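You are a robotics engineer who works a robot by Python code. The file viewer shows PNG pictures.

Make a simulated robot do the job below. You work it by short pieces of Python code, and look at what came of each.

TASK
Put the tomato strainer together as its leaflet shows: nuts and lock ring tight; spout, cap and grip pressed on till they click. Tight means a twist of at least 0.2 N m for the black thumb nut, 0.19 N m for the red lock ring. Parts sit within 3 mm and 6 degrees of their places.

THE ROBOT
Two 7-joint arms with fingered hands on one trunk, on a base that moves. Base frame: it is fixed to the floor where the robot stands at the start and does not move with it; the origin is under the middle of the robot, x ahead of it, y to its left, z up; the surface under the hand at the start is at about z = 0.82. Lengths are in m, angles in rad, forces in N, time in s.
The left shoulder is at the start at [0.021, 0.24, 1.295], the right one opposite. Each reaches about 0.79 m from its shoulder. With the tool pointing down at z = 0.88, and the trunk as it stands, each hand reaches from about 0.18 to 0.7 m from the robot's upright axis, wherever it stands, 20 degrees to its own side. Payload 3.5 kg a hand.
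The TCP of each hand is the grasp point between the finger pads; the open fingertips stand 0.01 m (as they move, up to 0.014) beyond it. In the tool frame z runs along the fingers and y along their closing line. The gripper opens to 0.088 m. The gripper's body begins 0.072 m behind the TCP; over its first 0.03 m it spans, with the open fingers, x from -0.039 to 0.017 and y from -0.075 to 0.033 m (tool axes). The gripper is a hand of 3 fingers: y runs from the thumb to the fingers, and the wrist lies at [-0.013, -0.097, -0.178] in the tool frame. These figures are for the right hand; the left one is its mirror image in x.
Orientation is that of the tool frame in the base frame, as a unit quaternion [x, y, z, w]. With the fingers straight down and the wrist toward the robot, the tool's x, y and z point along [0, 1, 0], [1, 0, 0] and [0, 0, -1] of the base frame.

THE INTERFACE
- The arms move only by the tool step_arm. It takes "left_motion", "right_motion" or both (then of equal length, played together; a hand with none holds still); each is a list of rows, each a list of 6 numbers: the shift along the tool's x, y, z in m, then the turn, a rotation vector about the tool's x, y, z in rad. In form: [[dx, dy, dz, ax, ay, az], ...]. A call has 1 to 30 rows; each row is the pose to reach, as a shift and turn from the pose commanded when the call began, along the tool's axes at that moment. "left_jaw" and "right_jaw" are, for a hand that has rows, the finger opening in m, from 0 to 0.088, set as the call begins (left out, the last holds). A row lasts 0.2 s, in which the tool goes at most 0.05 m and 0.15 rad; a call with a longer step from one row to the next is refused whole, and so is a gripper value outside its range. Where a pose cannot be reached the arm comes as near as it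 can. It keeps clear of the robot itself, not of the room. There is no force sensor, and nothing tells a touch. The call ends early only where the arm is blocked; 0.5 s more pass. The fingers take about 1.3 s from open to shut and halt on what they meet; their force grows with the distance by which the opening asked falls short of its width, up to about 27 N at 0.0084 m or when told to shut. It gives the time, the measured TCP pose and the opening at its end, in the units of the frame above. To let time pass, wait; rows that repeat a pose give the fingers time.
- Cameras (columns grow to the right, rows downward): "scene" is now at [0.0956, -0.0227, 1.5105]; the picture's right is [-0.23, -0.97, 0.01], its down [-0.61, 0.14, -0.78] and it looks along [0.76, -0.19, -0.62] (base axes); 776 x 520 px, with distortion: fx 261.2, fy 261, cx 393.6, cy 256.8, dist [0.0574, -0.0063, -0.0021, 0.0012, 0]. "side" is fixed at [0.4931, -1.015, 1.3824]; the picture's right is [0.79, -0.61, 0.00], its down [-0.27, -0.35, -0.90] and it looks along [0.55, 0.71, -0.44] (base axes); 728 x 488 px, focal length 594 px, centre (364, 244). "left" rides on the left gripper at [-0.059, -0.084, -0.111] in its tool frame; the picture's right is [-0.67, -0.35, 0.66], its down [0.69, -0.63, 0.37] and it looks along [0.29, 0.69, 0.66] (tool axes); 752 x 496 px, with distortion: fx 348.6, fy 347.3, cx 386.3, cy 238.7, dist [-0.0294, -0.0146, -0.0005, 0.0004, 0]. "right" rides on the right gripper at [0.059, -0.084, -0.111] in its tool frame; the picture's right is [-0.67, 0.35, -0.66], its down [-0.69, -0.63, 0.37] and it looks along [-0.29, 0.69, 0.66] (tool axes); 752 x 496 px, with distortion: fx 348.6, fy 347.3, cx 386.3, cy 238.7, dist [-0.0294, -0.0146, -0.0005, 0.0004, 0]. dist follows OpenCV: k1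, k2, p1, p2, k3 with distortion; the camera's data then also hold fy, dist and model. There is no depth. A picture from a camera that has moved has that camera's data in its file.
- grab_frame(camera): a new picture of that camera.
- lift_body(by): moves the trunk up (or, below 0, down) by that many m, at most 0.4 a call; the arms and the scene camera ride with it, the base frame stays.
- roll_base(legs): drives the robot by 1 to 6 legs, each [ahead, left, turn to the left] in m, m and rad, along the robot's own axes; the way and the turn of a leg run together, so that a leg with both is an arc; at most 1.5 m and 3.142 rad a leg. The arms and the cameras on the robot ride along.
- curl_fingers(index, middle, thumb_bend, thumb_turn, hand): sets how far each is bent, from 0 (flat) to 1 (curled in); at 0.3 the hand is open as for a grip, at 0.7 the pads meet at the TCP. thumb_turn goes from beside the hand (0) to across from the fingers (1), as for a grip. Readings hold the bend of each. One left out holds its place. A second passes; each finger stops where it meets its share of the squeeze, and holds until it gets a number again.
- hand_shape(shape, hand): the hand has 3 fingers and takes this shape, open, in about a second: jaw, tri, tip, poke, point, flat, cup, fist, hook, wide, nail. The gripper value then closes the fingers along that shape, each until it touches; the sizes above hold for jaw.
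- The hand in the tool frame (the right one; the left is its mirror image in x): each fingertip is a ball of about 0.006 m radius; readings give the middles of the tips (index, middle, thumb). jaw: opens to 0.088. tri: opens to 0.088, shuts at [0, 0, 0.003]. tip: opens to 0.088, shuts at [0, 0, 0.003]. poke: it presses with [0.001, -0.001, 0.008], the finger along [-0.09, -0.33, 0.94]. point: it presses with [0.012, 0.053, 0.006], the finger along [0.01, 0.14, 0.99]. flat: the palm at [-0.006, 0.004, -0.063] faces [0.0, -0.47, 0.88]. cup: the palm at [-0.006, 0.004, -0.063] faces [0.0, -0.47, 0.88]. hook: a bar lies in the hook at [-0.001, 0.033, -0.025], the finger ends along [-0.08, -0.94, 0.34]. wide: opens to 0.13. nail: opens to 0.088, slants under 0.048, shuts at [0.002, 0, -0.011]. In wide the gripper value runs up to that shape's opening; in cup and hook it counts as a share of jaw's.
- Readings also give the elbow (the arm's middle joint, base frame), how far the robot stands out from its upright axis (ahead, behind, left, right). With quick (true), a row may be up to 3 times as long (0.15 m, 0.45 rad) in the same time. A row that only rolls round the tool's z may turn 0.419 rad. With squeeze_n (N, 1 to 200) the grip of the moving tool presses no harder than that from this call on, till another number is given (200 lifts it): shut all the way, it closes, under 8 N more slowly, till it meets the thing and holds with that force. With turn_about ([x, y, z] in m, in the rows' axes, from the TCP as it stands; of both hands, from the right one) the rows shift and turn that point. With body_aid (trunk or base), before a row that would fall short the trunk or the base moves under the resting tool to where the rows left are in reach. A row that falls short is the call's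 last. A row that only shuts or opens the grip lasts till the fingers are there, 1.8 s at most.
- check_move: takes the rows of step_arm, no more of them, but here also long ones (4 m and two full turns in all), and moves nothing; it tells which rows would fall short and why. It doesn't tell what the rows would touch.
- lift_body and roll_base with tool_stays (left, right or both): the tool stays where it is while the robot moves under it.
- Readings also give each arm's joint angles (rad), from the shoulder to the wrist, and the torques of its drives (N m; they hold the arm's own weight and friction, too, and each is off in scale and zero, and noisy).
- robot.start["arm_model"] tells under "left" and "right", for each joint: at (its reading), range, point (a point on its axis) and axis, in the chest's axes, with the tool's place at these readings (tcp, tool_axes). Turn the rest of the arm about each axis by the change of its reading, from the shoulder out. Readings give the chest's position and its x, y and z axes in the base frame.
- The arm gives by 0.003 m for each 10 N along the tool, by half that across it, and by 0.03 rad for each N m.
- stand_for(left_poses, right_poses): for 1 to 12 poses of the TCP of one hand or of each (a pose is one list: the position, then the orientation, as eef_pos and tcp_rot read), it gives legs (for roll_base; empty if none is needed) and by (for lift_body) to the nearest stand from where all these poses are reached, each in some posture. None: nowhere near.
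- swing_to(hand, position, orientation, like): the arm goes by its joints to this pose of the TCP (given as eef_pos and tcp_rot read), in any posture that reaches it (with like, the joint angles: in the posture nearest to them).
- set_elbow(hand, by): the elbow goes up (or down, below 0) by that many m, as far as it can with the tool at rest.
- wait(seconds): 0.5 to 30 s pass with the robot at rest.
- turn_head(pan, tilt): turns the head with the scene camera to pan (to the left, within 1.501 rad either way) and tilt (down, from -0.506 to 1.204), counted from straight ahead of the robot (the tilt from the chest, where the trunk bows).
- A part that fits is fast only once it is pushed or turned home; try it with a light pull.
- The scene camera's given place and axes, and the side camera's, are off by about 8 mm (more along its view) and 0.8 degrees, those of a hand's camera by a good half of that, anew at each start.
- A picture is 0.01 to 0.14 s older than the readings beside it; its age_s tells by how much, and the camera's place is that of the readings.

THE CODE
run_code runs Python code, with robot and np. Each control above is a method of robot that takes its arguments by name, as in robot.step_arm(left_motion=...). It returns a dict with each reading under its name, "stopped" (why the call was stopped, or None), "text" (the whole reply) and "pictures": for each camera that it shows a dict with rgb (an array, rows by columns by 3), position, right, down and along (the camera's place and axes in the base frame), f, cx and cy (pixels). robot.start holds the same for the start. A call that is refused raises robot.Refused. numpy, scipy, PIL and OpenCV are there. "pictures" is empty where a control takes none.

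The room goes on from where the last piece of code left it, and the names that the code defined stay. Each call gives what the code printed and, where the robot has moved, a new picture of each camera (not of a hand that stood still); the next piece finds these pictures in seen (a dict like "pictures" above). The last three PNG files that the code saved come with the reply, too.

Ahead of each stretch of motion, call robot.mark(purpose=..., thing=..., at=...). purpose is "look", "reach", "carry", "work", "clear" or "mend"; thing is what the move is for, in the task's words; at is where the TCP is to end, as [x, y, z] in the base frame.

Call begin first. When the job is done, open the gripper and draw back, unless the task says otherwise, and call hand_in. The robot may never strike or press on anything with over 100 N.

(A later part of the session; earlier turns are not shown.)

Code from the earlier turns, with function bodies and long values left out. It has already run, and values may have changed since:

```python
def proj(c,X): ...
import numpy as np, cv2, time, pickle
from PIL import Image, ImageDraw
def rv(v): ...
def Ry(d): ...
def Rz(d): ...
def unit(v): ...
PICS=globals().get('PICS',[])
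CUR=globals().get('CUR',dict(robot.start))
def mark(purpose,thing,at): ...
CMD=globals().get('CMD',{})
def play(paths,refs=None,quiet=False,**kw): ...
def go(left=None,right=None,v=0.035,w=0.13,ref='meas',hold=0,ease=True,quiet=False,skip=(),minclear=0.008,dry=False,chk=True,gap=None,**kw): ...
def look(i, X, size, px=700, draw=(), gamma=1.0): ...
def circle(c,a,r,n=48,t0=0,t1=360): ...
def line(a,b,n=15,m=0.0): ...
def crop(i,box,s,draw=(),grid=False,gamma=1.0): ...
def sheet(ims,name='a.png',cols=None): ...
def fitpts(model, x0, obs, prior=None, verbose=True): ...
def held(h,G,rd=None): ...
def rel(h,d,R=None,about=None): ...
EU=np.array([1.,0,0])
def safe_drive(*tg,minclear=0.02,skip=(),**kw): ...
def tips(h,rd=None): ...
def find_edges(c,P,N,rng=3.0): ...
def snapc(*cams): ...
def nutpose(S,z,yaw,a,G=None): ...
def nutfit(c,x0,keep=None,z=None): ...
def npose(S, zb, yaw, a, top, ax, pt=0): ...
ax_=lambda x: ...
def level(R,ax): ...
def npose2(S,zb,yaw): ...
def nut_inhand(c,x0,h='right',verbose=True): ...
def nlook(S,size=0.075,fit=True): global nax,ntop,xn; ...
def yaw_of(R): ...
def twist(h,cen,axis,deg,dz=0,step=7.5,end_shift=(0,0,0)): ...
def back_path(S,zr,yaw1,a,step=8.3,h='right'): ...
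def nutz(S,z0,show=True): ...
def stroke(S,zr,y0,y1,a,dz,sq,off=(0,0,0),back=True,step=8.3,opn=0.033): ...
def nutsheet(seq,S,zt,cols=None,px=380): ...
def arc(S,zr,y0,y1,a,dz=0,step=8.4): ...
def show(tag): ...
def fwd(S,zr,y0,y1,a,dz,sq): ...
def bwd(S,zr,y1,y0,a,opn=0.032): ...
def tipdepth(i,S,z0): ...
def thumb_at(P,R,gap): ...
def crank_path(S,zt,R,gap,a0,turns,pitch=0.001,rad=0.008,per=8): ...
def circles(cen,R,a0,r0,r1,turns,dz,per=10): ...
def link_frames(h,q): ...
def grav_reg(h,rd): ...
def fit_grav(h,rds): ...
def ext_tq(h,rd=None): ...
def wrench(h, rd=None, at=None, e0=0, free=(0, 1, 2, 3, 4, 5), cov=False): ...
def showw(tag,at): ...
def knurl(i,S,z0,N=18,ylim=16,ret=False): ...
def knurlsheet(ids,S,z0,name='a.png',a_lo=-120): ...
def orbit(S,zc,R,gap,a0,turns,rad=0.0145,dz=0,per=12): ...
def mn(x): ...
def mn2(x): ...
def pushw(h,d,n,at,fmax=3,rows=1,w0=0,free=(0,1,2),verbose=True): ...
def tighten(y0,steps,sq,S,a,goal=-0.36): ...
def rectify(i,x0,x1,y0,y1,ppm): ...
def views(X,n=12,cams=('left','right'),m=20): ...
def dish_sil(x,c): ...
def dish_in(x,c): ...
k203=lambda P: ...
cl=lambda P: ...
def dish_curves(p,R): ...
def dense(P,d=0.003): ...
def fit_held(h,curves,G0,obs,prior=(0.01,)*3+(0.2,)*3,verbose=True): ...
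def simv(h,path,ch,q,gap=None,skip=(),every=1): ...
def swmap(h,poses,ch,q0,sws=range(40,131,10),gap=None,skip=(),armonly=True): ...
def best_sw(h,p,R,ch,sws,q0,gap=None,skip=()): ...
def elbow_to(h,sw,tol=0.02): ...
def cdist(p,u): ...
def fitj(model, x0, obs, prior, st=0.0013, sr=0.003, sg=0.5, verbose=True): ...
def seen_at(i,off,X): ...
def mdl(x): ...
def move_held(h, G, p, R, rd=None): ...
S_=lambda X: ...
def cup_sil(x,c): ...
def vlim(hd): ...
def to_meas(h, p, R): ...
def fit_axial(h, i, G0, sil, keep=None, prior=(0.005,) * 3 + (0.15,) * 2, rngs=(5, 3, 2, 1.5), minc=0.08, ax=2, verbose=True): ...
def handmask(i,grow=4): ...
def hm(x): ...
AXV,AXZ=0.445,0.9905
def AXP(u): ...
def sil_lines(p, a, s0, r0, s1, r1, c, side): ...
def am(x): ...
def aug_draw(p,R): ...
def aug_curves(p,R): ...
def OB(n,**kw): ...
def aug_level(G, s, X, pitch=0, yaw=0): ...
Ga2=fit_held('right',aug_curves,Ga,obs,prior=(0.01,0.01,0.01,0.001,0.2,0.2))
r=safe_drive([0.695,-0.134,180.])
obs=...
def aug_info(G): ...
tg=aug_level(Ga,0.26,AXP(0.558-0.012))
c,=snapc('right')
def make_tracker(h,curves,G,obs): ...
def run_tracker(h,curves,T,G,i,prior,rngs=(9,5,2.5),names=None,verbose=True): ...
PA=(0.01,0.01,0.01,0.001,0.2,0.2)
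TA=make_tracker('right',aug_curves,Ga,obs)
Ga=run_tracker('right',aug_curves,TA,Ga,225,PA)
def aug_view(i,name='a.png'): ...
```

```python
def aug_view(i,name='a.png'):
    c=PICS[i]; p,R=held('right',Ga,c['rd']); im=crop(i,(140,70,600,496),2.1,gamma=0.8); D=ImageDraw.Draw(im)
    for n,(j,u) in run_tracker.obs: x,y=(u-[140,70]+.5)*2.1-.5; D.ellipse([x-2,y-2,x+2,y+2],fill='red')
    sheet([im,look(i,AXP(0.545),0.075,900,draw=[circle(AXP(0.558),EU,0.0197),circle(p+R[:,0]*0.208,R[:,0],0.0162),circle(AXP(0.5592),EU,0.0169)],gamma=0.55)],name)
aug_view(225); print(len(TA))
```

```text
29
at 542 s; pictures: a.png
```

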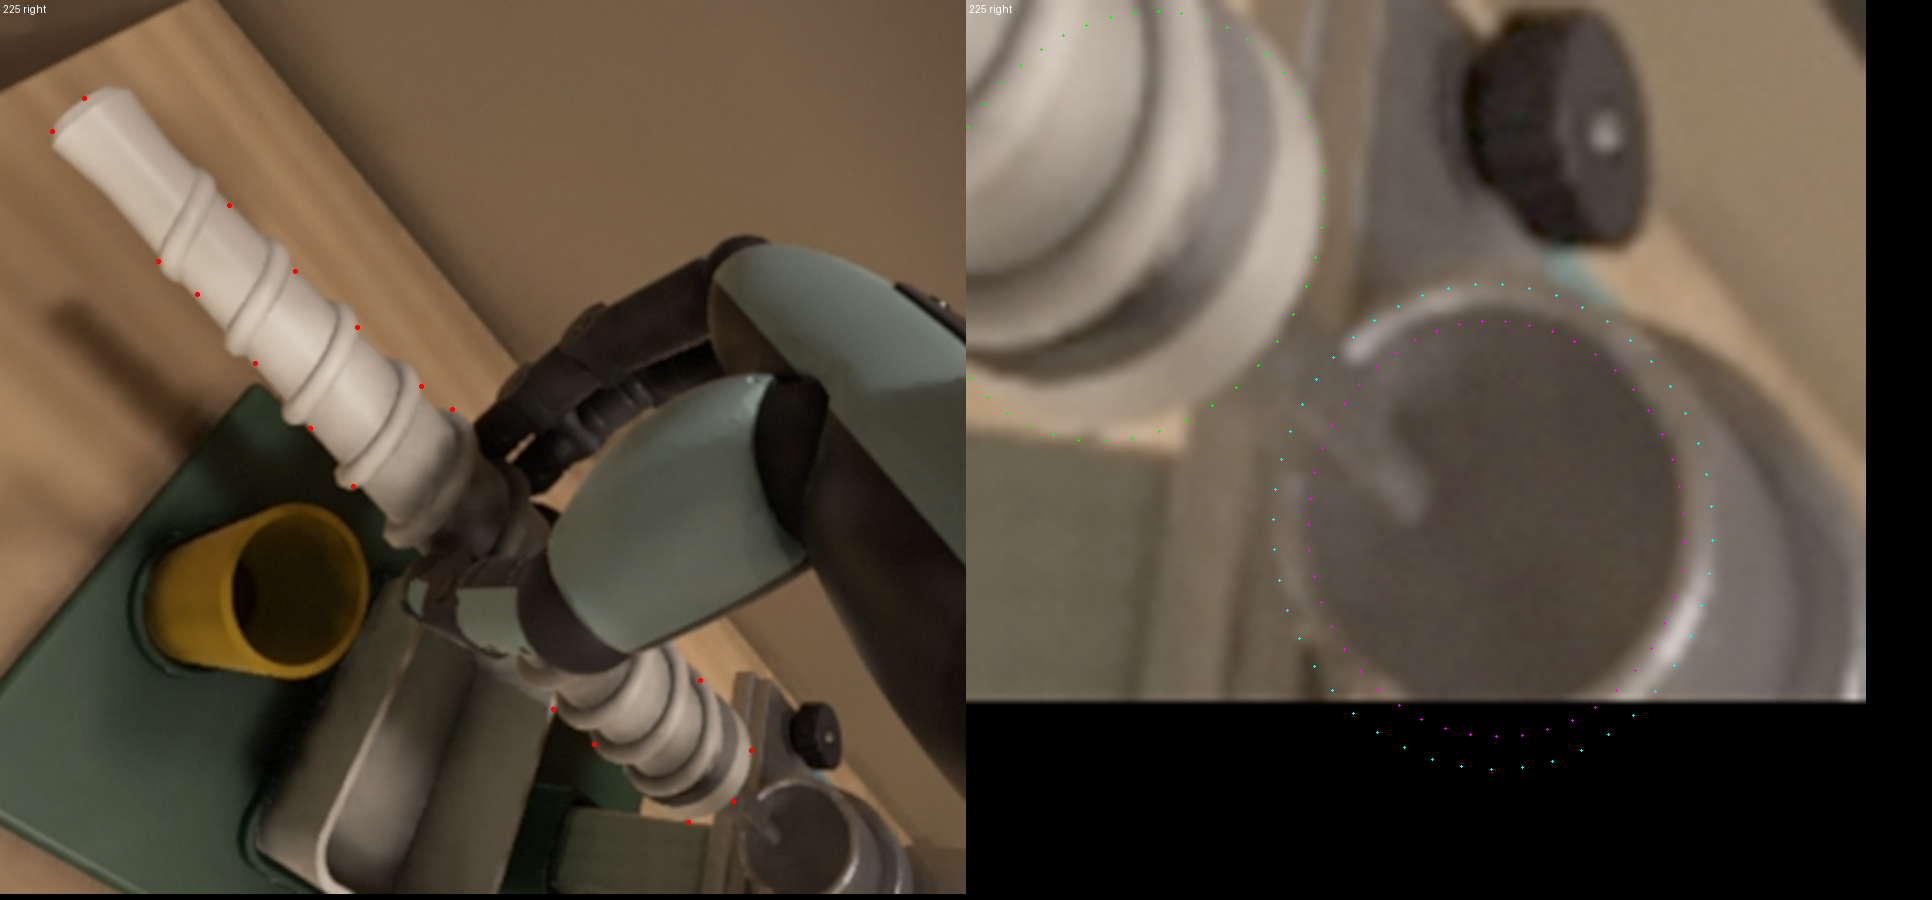

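```python
obs=OB('a',tip=[(54,140),(128,90),(85,101)],cl=[(200,307),(263,373),(322,436),(372,492)],cu=[(240,212),(310,280),(368,337),(432,398)],
  fl=[(164,275),(230,352),(288,420),(340,484),(388,541)],fu=[(210,174),(284,244),(350,305),(414,365),(470,420)],gl=[(560,715),(598,752),(630,782)],gu=[(683,652),(710,688)],
  df=[(1120,425),(1230,388),(1300,290),(1322,190),(1290,70)],db=[(1030,385),(1150,352),(1240,255),(1275,140)],end=[(1412,503)])
Ga=fit_held('right',aug_curves,Ga,obs,PA); aug_info(Ga)
def aug_move(s,X,pitch=0,yaw=0):
    R=Rz(yaw)@Ry(-pitch); p_,R_=held('right',Ga); a=R_[:,0]; v=np.cross(a,R[:,0]); R1=rv(v)@R_
    return move_held('right',Ga,np.array(X)-R1[:,0]*s,R1)
t1=aug_move(0.26,AXP(0.553)); t2=aug_move(0.208,AXP(0.552))
go(right=[t1,t2],ref='cmd',v=0.015)
c,=snapc('right'); print(CUR['right_fingertips'],np.round(wrench('right',free=(0,1,2))[:3],1))
run_tracker.obs=[]; aug_view(c['id'])
```

```text
fit [-0.0013 -0.0031 -0.0041 -0.      0.0227 -0.0192] sd [0.22 0.43 0.58 1.   3.31 2.36] res [-1.   0.7 -0.2  3.1  0.6 -1.2 -1.8 -0.5 -0.9 -0.9 -1.5  0.5 -0.1 -0.3  0.5  0.6  2.   1.3  0.2 -0.5 -0.2 -0.1  0.3  0.3 -0.2  1.2  1.  -0.1  0.5  0.4 -0.4
 -0.7 -0.3  0.1 -0.2 -0.6  0.1]
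in hand [ 0.101  -0.0047 -0.0113] world [0.2856 0.4426 0.995 ] axes [[1.0, -0.006, -0.021], [0.006, 1.0, 0.002], [0.021, -0.002, 1.0]]
tips [[98.9, 18.8, 0.5], [111.4, 20.6, 1.9], [102.7, -17.6, 0.8]] axis in tool [-0.989  0.025  0.148] | pitch -1.2 yaw -0.4 disc [0.4935 0.4413 0.9905] end [0.5455 0.441  0.9894]
right n 5 err 0.0000 margin j6 0.70 | q [-0.15  0.8   0.14  1.73  0.9  -2.16  2.19] elb [0.715 0.324 1.172] | leaflet/upper 49 cup/finger 83 hTube/finger 94 dishB/finger 99
right t 543.9 [0.4452 0.4469 0.9954] dp [-0.3 -3.   3.2] dr [-3.  4. -1.] gap 0.0235 elb [0.716 0.325 1.175] q [-0.15  0.79  0.15  1.75  0.92 -2.19  2.2 ] chz 1.380
pics [('right', 226)]
[[0.0036, 0.0166, 0.0027], [-0.0089, 0.0187, 0.0032], [-0.0011, -0.0197, 0.0031]] [0.3 0.2 0.9]
at 544 s; pictures: scene, right, side, a.png
```

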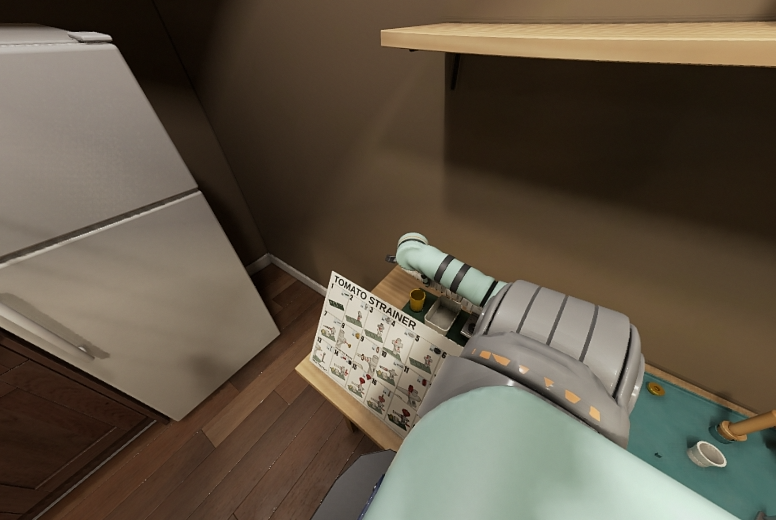

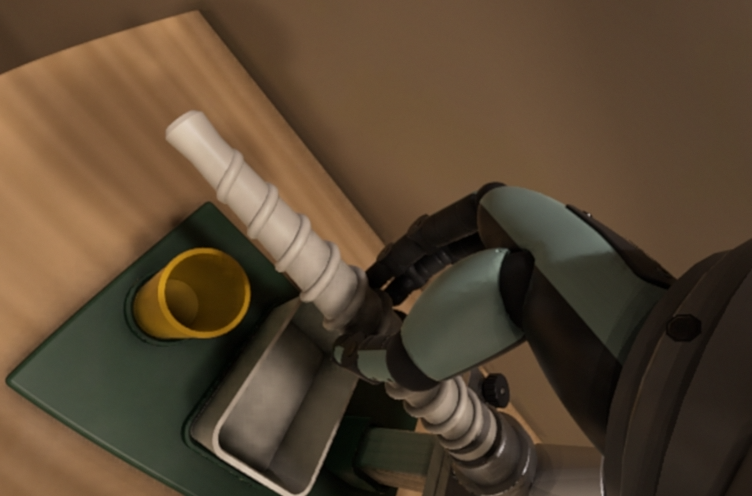

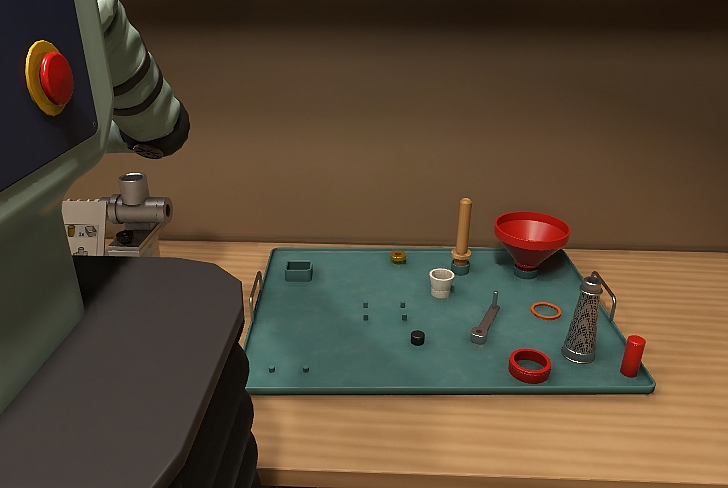

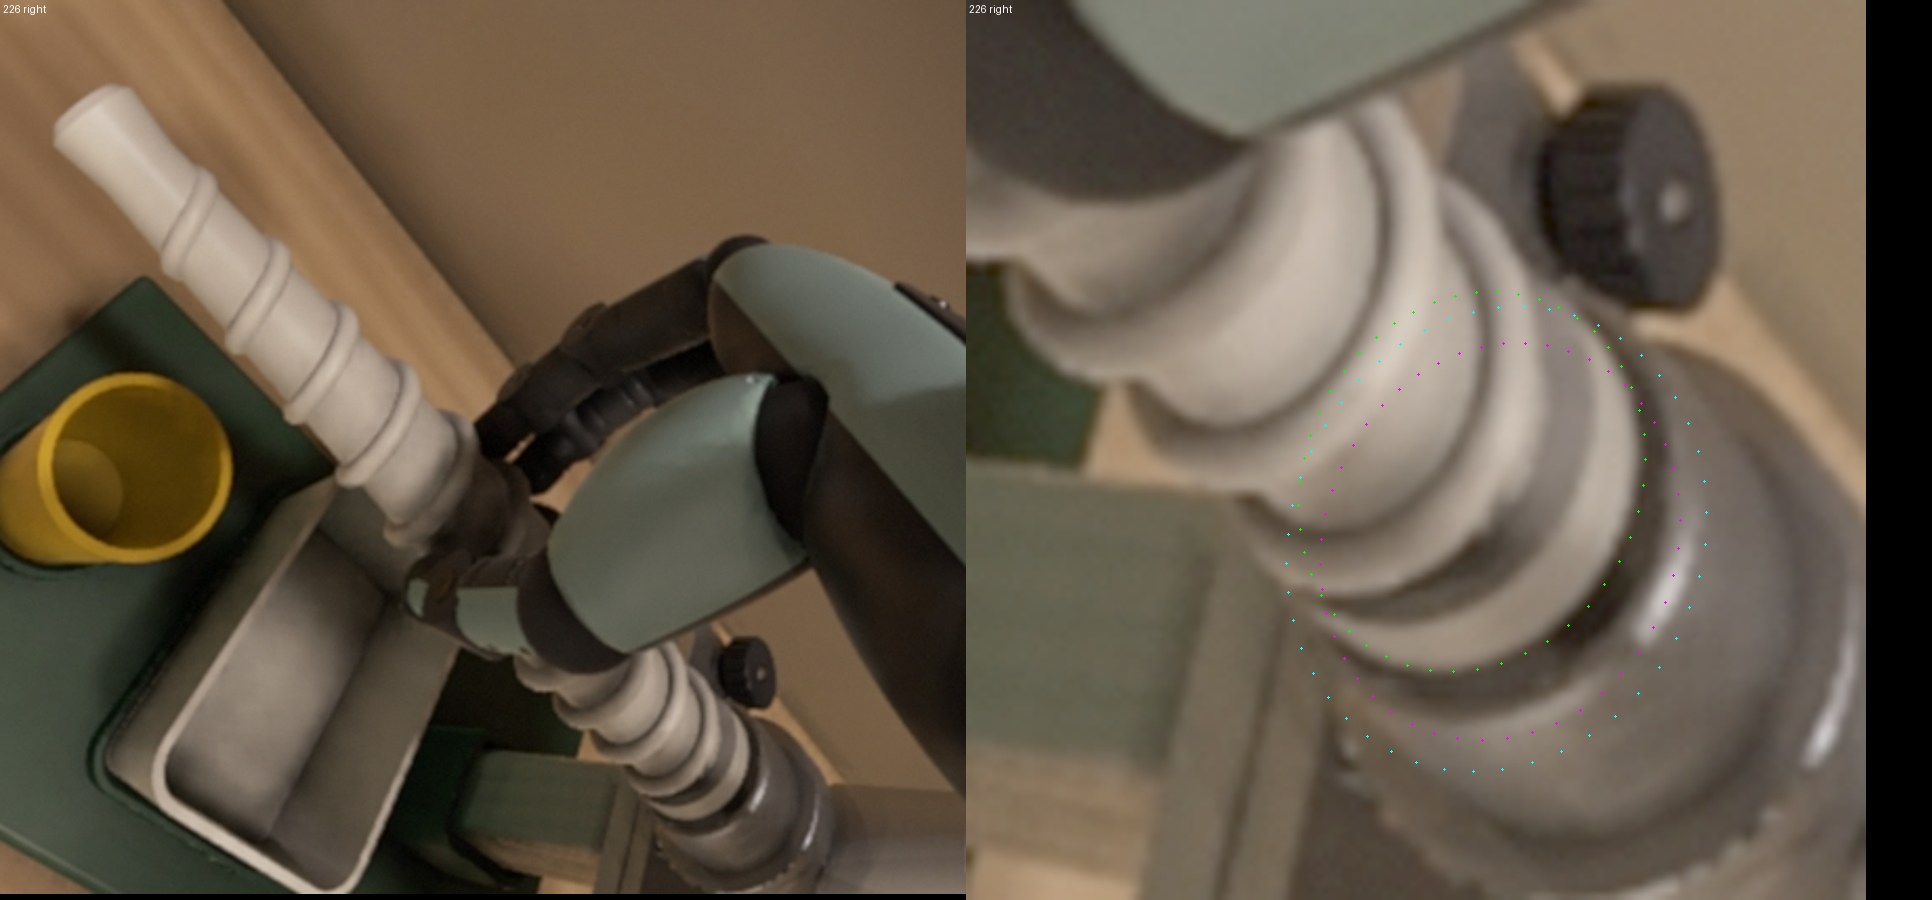

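```python
oM=OB('a',mi=[(1400,706),(1470,722),(1550,708),(1620,655),(1660,560),(1665,470),(1640,385)],co=[(1440,862),(1540,893),(1700,878),(1790,800),(1835,710),(1855,630)],sb=[(1600,842),(1720,785),(1787,650)])
xH=np.array([0.558,AXV,AXZ,0.0197,0.0169,0.5772,0.025,0.0197,0.589])
def house_off(obs,prior=0.0016):
    def m(x):
        y=xH.copy(); y[[0,5,8]]+=x[0]; y[1]+=x[1]; y[2]+=x[2]; return hm(y)
    return fitpts(m,np.zeros(3),obs,prior=[prior]*3)
d=house_off(oM); aug_info(Ga); print('mouth seen',AXP(0.558)+d)
```

```text
fit [ 0.0013  0.002  -0.0014] sd [1.22 0.41 0.57] res [-1.  -0.4 -0.7 -0.6  0.9  0.9 -0.7  0.6  2.6  0.4  0.   0.2 -0.5  0.1 -0.3  0.1]
tips [[98.9, 18.8, 0.5], [111.4, 20.6, 1.9], [102.7, -17.6, 0.8]] axis in tool [-0.989  0.025  0.148] | pitch -0.1 yaw 0.1 disc [0.5523 0.4469 0.991 ] end [0.6043 0.4469 0.9909]
mouth seen [0.5593 0.447  0.9891]
at 544 s; pictures: none, as the robot has not moved
```

```python
w0=wrench('right',free=(0,1,2))[:3]
play({'right':[rel('right',[0.003,0,-0.0017])]},quiet=True)
ok=pushw('right',[0.016,0,0],4,None,fmax=3,w0=w0)
c,=snapc('right'); print(CUR['right_fingertips']); aug_view(c['id'])
```

```text
0 moved [ 4.3 -1.6  0.5] F [ 0.3 -0.9  1.6] gap 0.0235
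1 moved [ 8.  -0.7  0.1] F [ 0.3 -0.3  0.7] gap 0.0235
2 moved [12.5 -0.5 -1. ] F [ 0.4 -0.6  0.7] gap 0.0235
3 moved [14.9 -0.6  0.7] F [ 0.3 -0.5  0.4] gap 0.0235
pics [('right', 227)]
[[0.0036, 0.0166, 0.0027], [-0.0089, 0.0187, 0.0032], [-0.0011, -0.0197, 0.0031]]
at 548 s; pictures: scene, right, side, a.png
```

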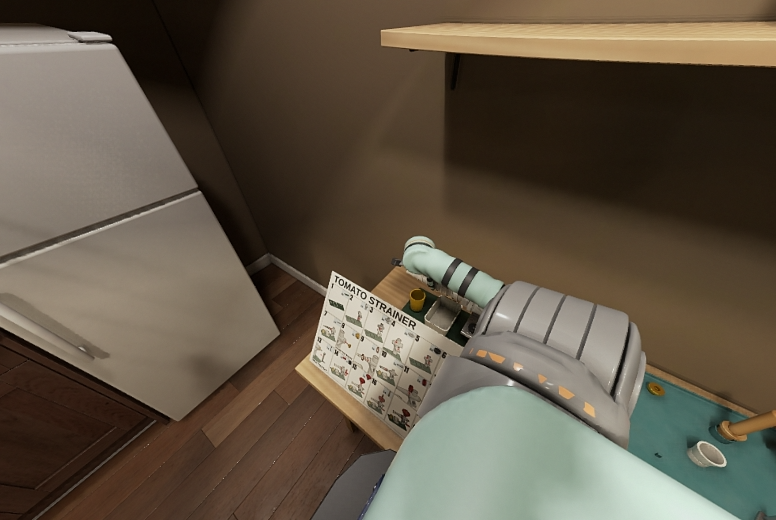

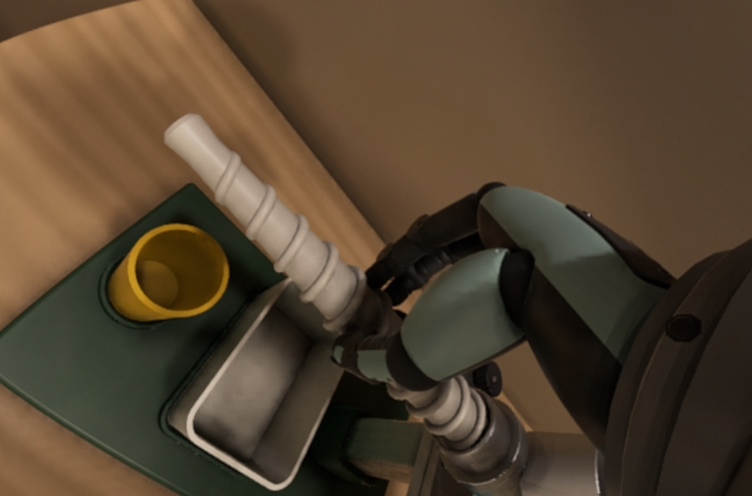

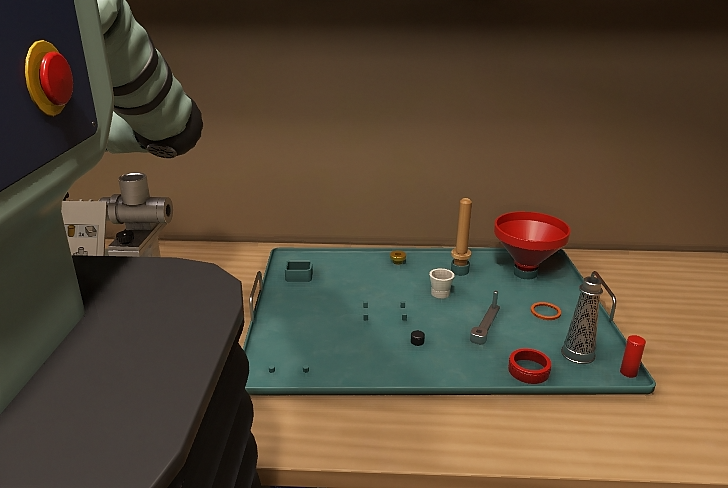

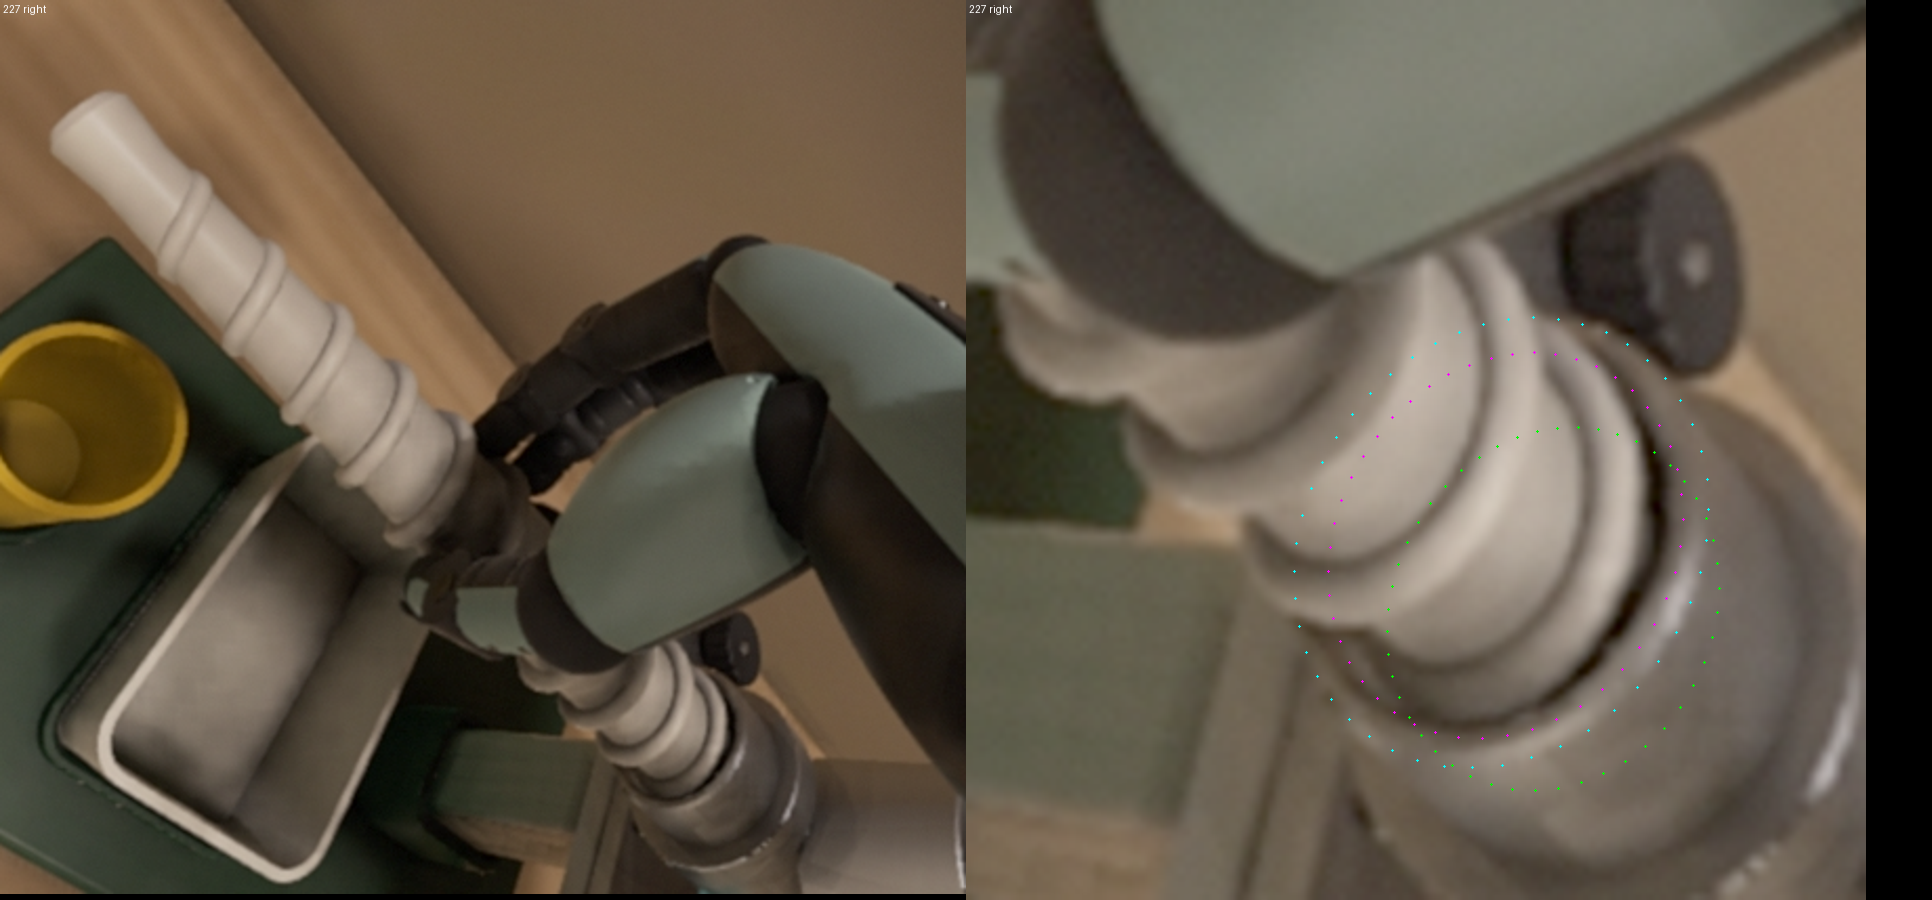

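```python
mark('work','auger',AXP(0.54))
ok=pushw('right',[0.072,0,-0.0005],4,None,fmax=4,rows=2,w0=w0)
c,cs=snapc('right','side'); print(CUR['right_fingertips'],tips('right')); aug_info(Ga)
sheet([crop(c,(140,70,600,496),2.1,draw=aug_draw(*held('right',Ga,c['rd'])),gamma=0.7),look(cs,AXP(0.66),0.2,800,draw=[line(AXP(0.66),AXP(0.72),7)],gamma=0.7)],'a.png')
```

```text
0 moved [19.   2.   1.5] F [ 1.1 -1.4  2. ] gap 0.0235
1 moved [35.6  1.4  1.4] F [ 3.1 -1.4  0.2] gap 0.0239
2 moved [51.8  2.8  3.3] F [ 4.6 -0.9 -3.7] gap 0.0245
pics [('right', 228), ('side', 229)]
[[0.0036, 0.0166, 0.0027], [-0.0103, 0.018, 0.0031], [-0.0011, -0.0197, 0.0031]] [[0.5146 0.4653 0.9907]
 [0.5284 0.4663 0.9923]
 [0.5184 0.4289 0.9911]]
tips [[98.9, 18.8, 0.5], [112.8, 19.9, 2.2], [102.7, -17.6, 0.8]] axis in tool [-0.989  0.025  0.148] | pitch -0.1 yaw 0.0 disc [0.6236 0.4465 0.99  ] end [0.6756 0.4465 0.9899]
at 550 s; pictures: scene, right, side, a.png
```

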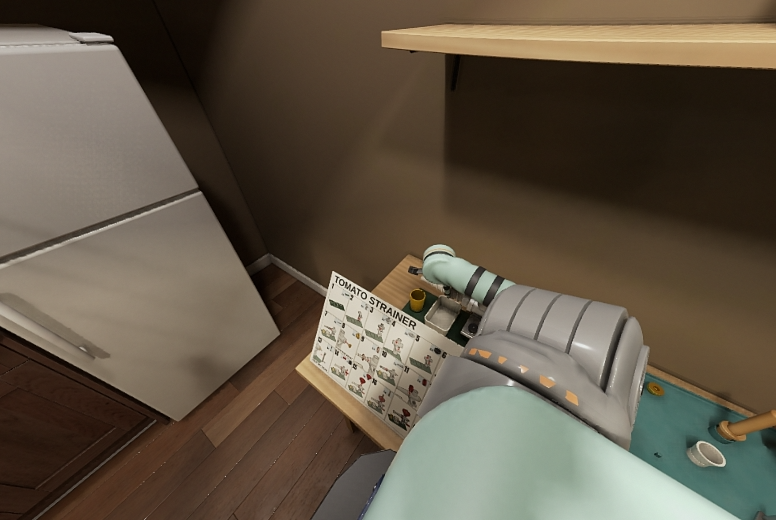

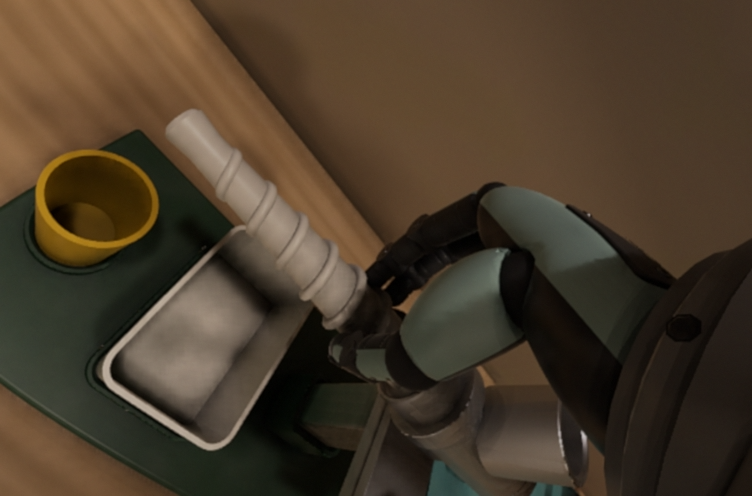

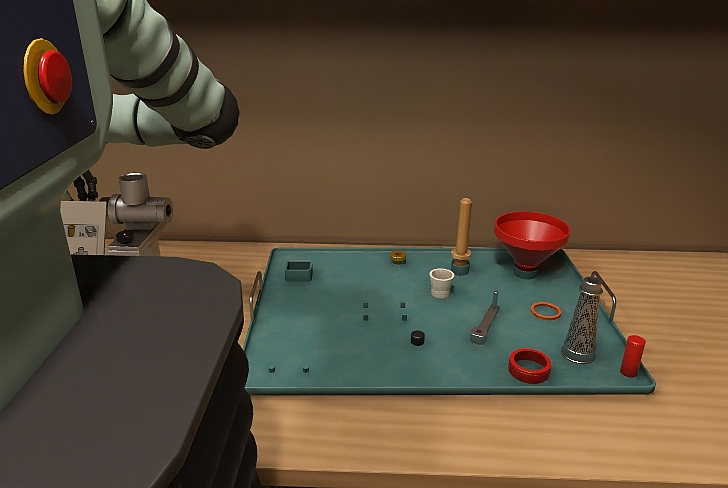

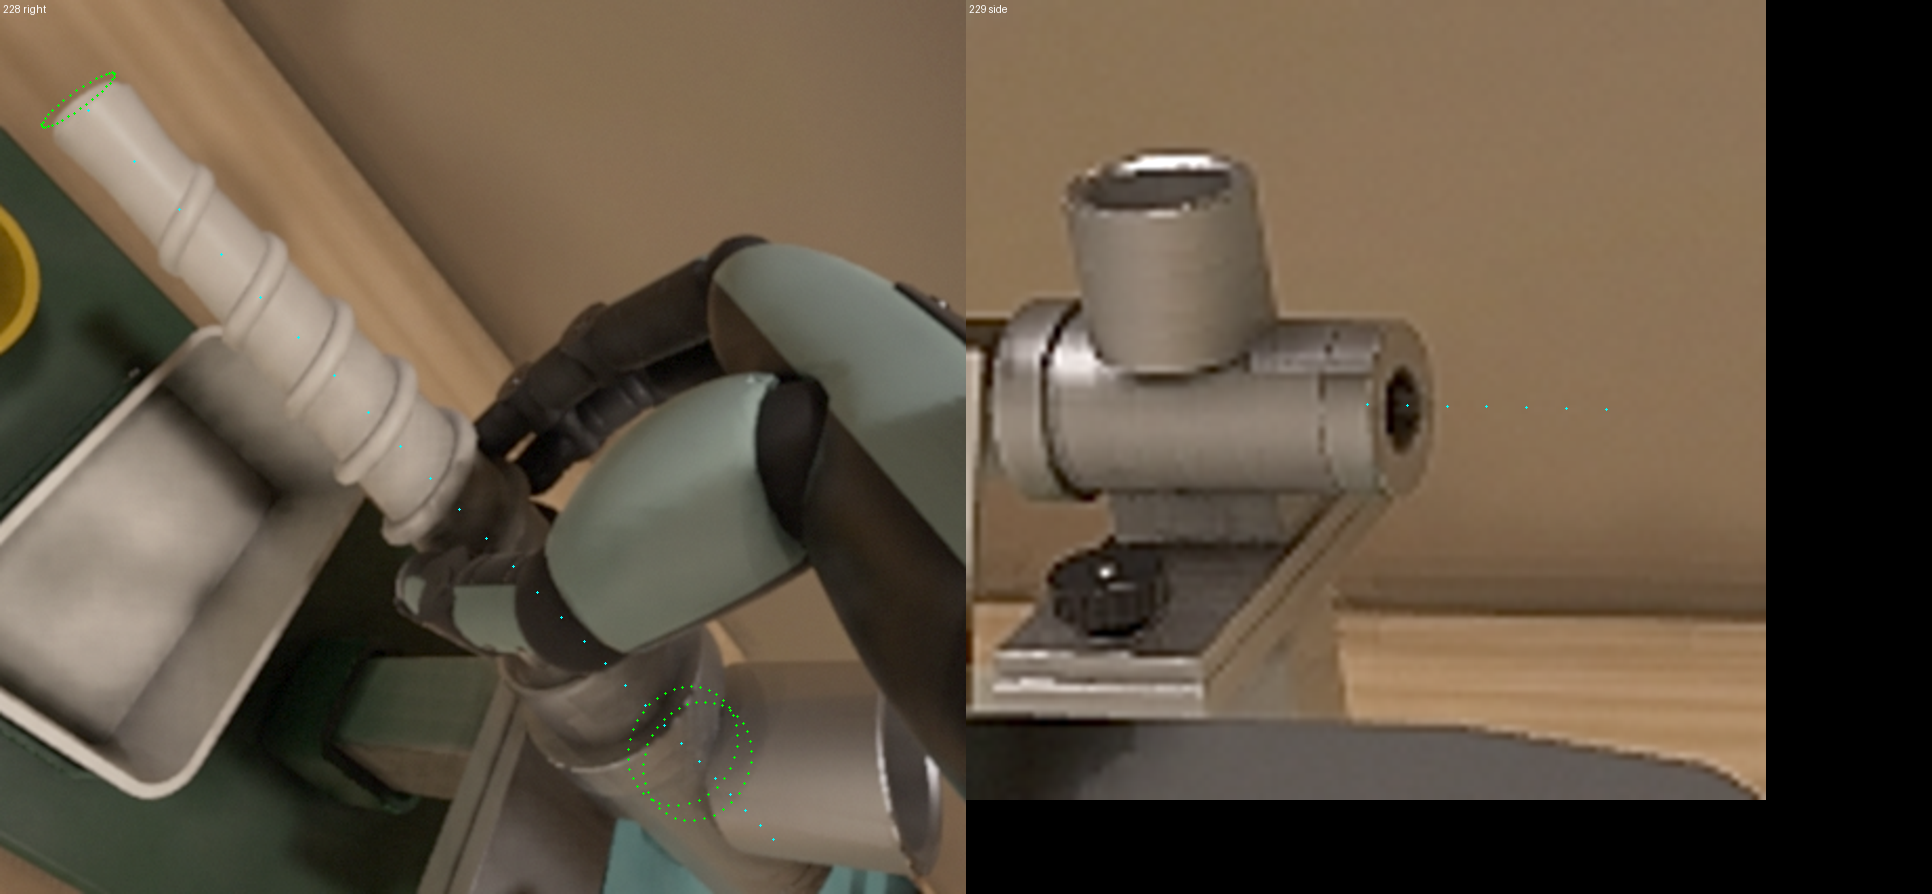

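```python
play({'right':[rel('right',[0.003,0,0.0013])]},quiet=True); print(np.round(wrench('right',free=(0,1,2))[:3]-w0,1))
ok=pushw('right',[0.018,0,0],3,None,fmax=6,rows=1,w0=w0)
c,cs=snapc('right','side'); print(CUR['right_fingertips'],tips('right')); aug_info(Ga)
sheet([crop(c,(140,70,600,496),2.1,draw=aug_draw(*held('right',Ga,c['rd'])),gamma=0.7),look(cs,AXP(0.66),0.2,800,gamma=0.7)],'a.png')
```

```text
[ 4.2 -1.1 -2.7]
0 moved [ 5.3 -1.2  0.5] F [ 5.5 -1.2 -4.8] gap 0.0245
1 moved [12.1 -0.2  0.7] F [ 2.9 -0.8 -2.4] gap 0.0245
2 moved [18.8  1.6  0.9] F [ 2.1  0.7 -3.9] gap 0.0245
pics [('right', 230), ('side', 231)]
[[0.005, 0.0178, 0.0042], [-0.0094, 0.0191, 0.0034], [-0.0001, -0.0202, 0.0014]] [[0.5366 0.4658 0.989 ]
 [0.5507 0.4668 0.9919]
 [0.5402 0.4277 0.9927]]
tips [[97.8, 20.1, -1.2], [111.9, 21.0, 1.8], [101.5, -18.0, 2.4]] axis in tool [-0.989  0.025  0.148] | pitch -0.1 yaw -0.1 disc [0.6468 0.4457 0.9901] end [0.6988 0.4456 0.99  ]
at 552 s; pictures: scene, right, side, a.png
```

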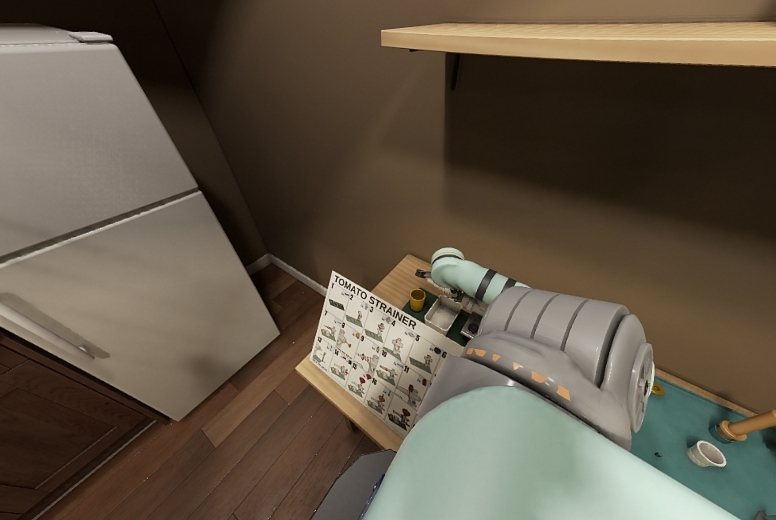

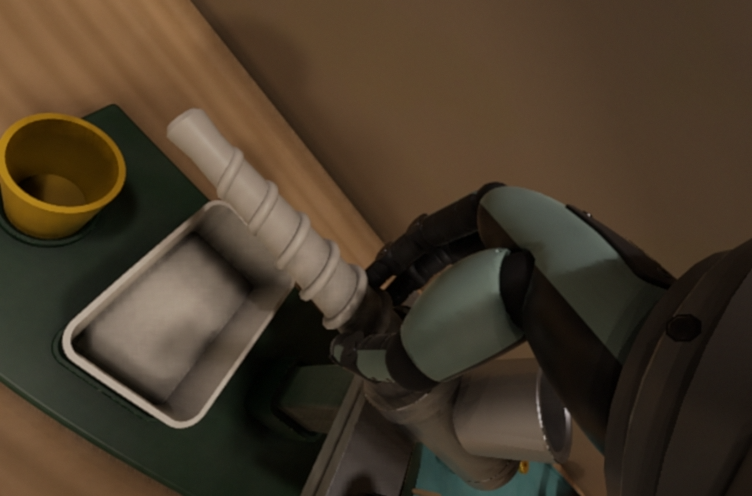

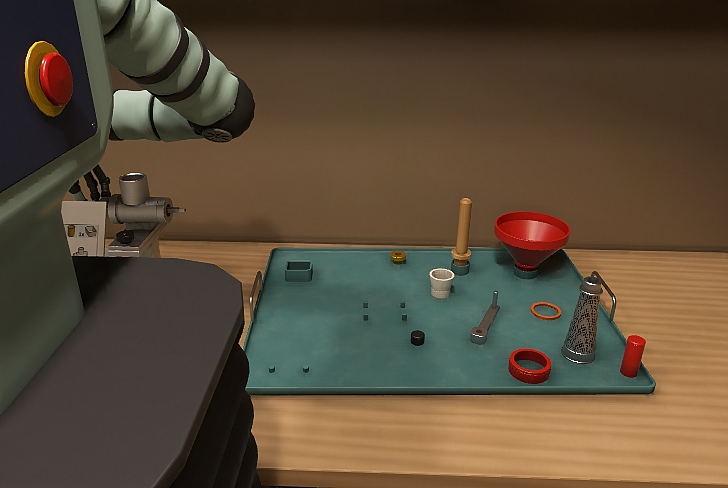

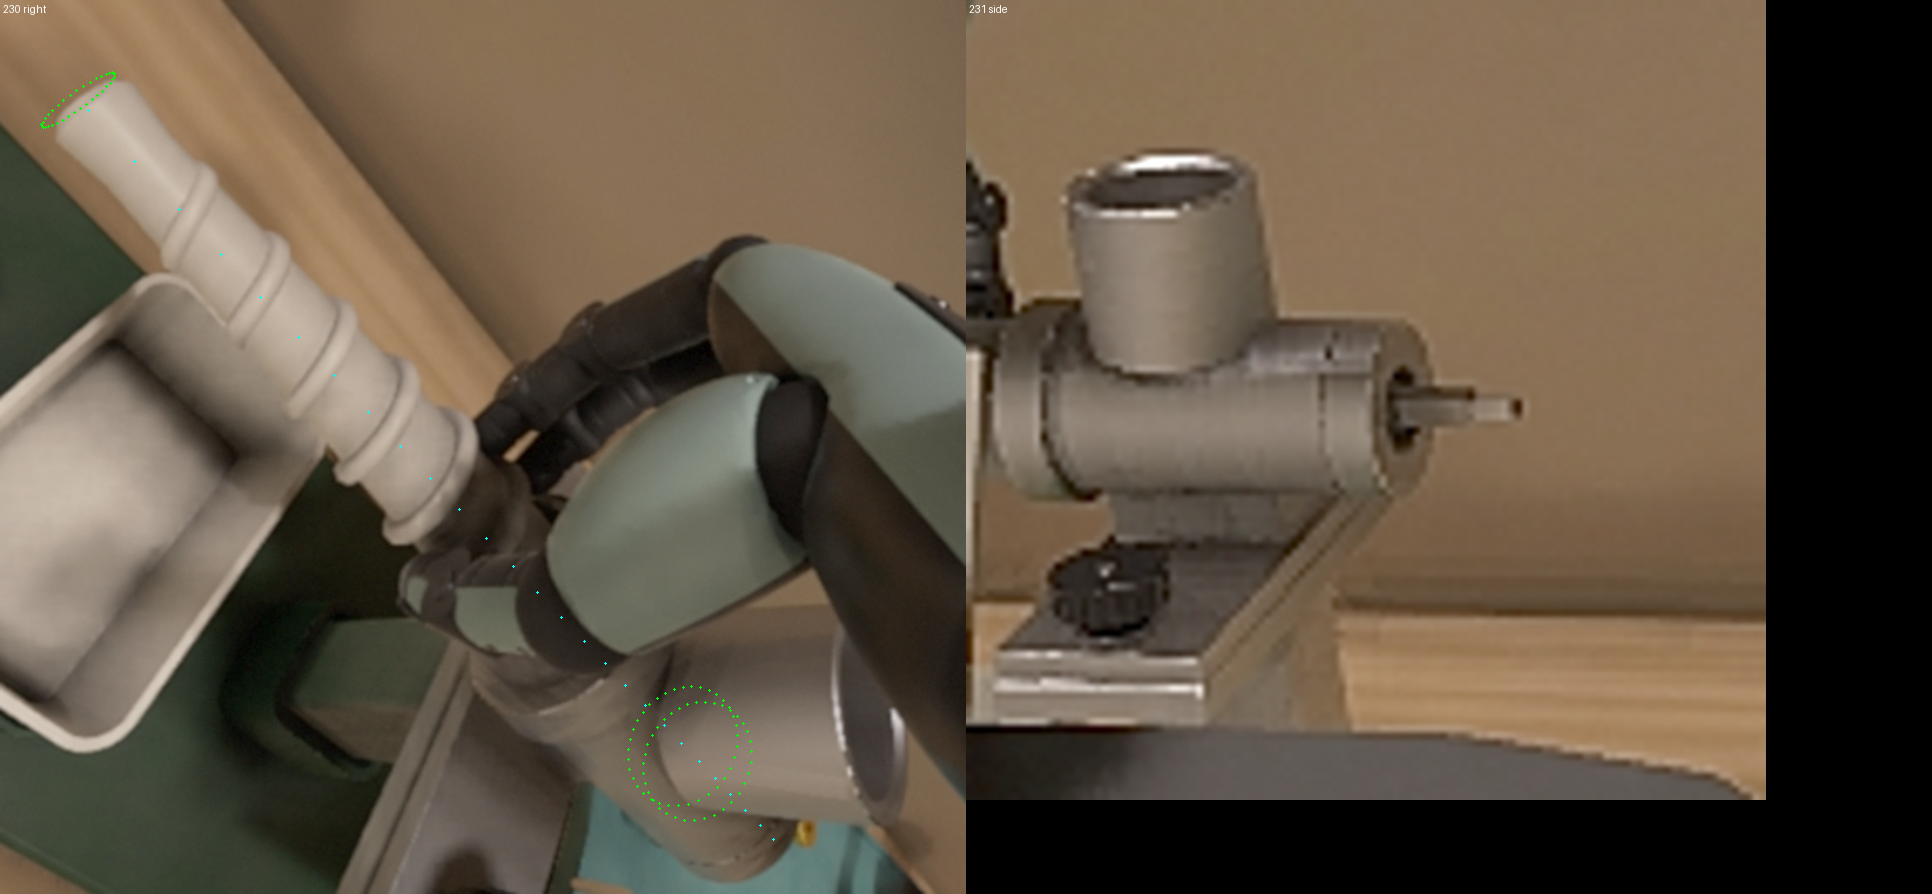

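```python
p,R=CMD['right']; p=p+[0,0,0.0012]
play({'right':[(p,R),(p+[-0.012,0,0],R),(p+[-0.026,0,0],R)]},quiet=True,right_jaw=0.046)
w1=wrench('right',free=(0,1,2))[:3]
play({'right':[CMD['right']]*2},quiet=True,right_jaw=0.0,squeeze_n=10); print(CUR['right_fingertips'],np.round(wrench('right',free=(0,1,2))[:3]-w1,1))
ok=pushw('right',[0.018,0,0],6,None,fmax=5,rows=1,w0=w1)
c,cs=snapc('right','side'); print(CUR['right_fingertips'],tips('right'))
sheet([crop(c,(140,70,600,496),2.1,gamma=0.7),look(cs,AXP(0.66),0.2,800,gamma=0.7)],'a.png')
```

```text
[[0.0059, 0.0163, 0.0032], [-0.009, 0.0182, 0.0031], [0.0001, -0.0206, 0.0014]] [ 1.  -0.7  0.6]
0 moved [ 4.  -0.9  1.3] F [ 0.8 -0.  -0.7] gap 0.0229
1 moved [ 6.7 -1.1  0.8] F [ 1.8 -1.  -0.3] gap 0.0229
2 moved [8.8 0.  1.3] F [ 2.3  0.2 -2.5] gap 0.0229
3 moved [14.2 -0.4  0.9] F [ 2.  -1.  -1.8] gap 0.0229
4 moved [15.2 -0.5 -0.3] F [ 1.9  0.2 -3.9] gap 0.0229
5 moved [19.8  0.1  2.2] F [ 1.7  0.3 -2.5] gap 0.0229
pics [('right', 232), ('side', 233)]
[[0.0043, 0.0161, 0.0021], [-0.0097, 0.0179, 0.0034], [0.0, -0.02, 0.0028]] [[0.5311 0.4653 0.9926]
 [0.5452 0.4668 0.9934]
 [0.5345 0.4291 0.9927]]
at 559 s; pictures: scene, right, side, a.png
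```

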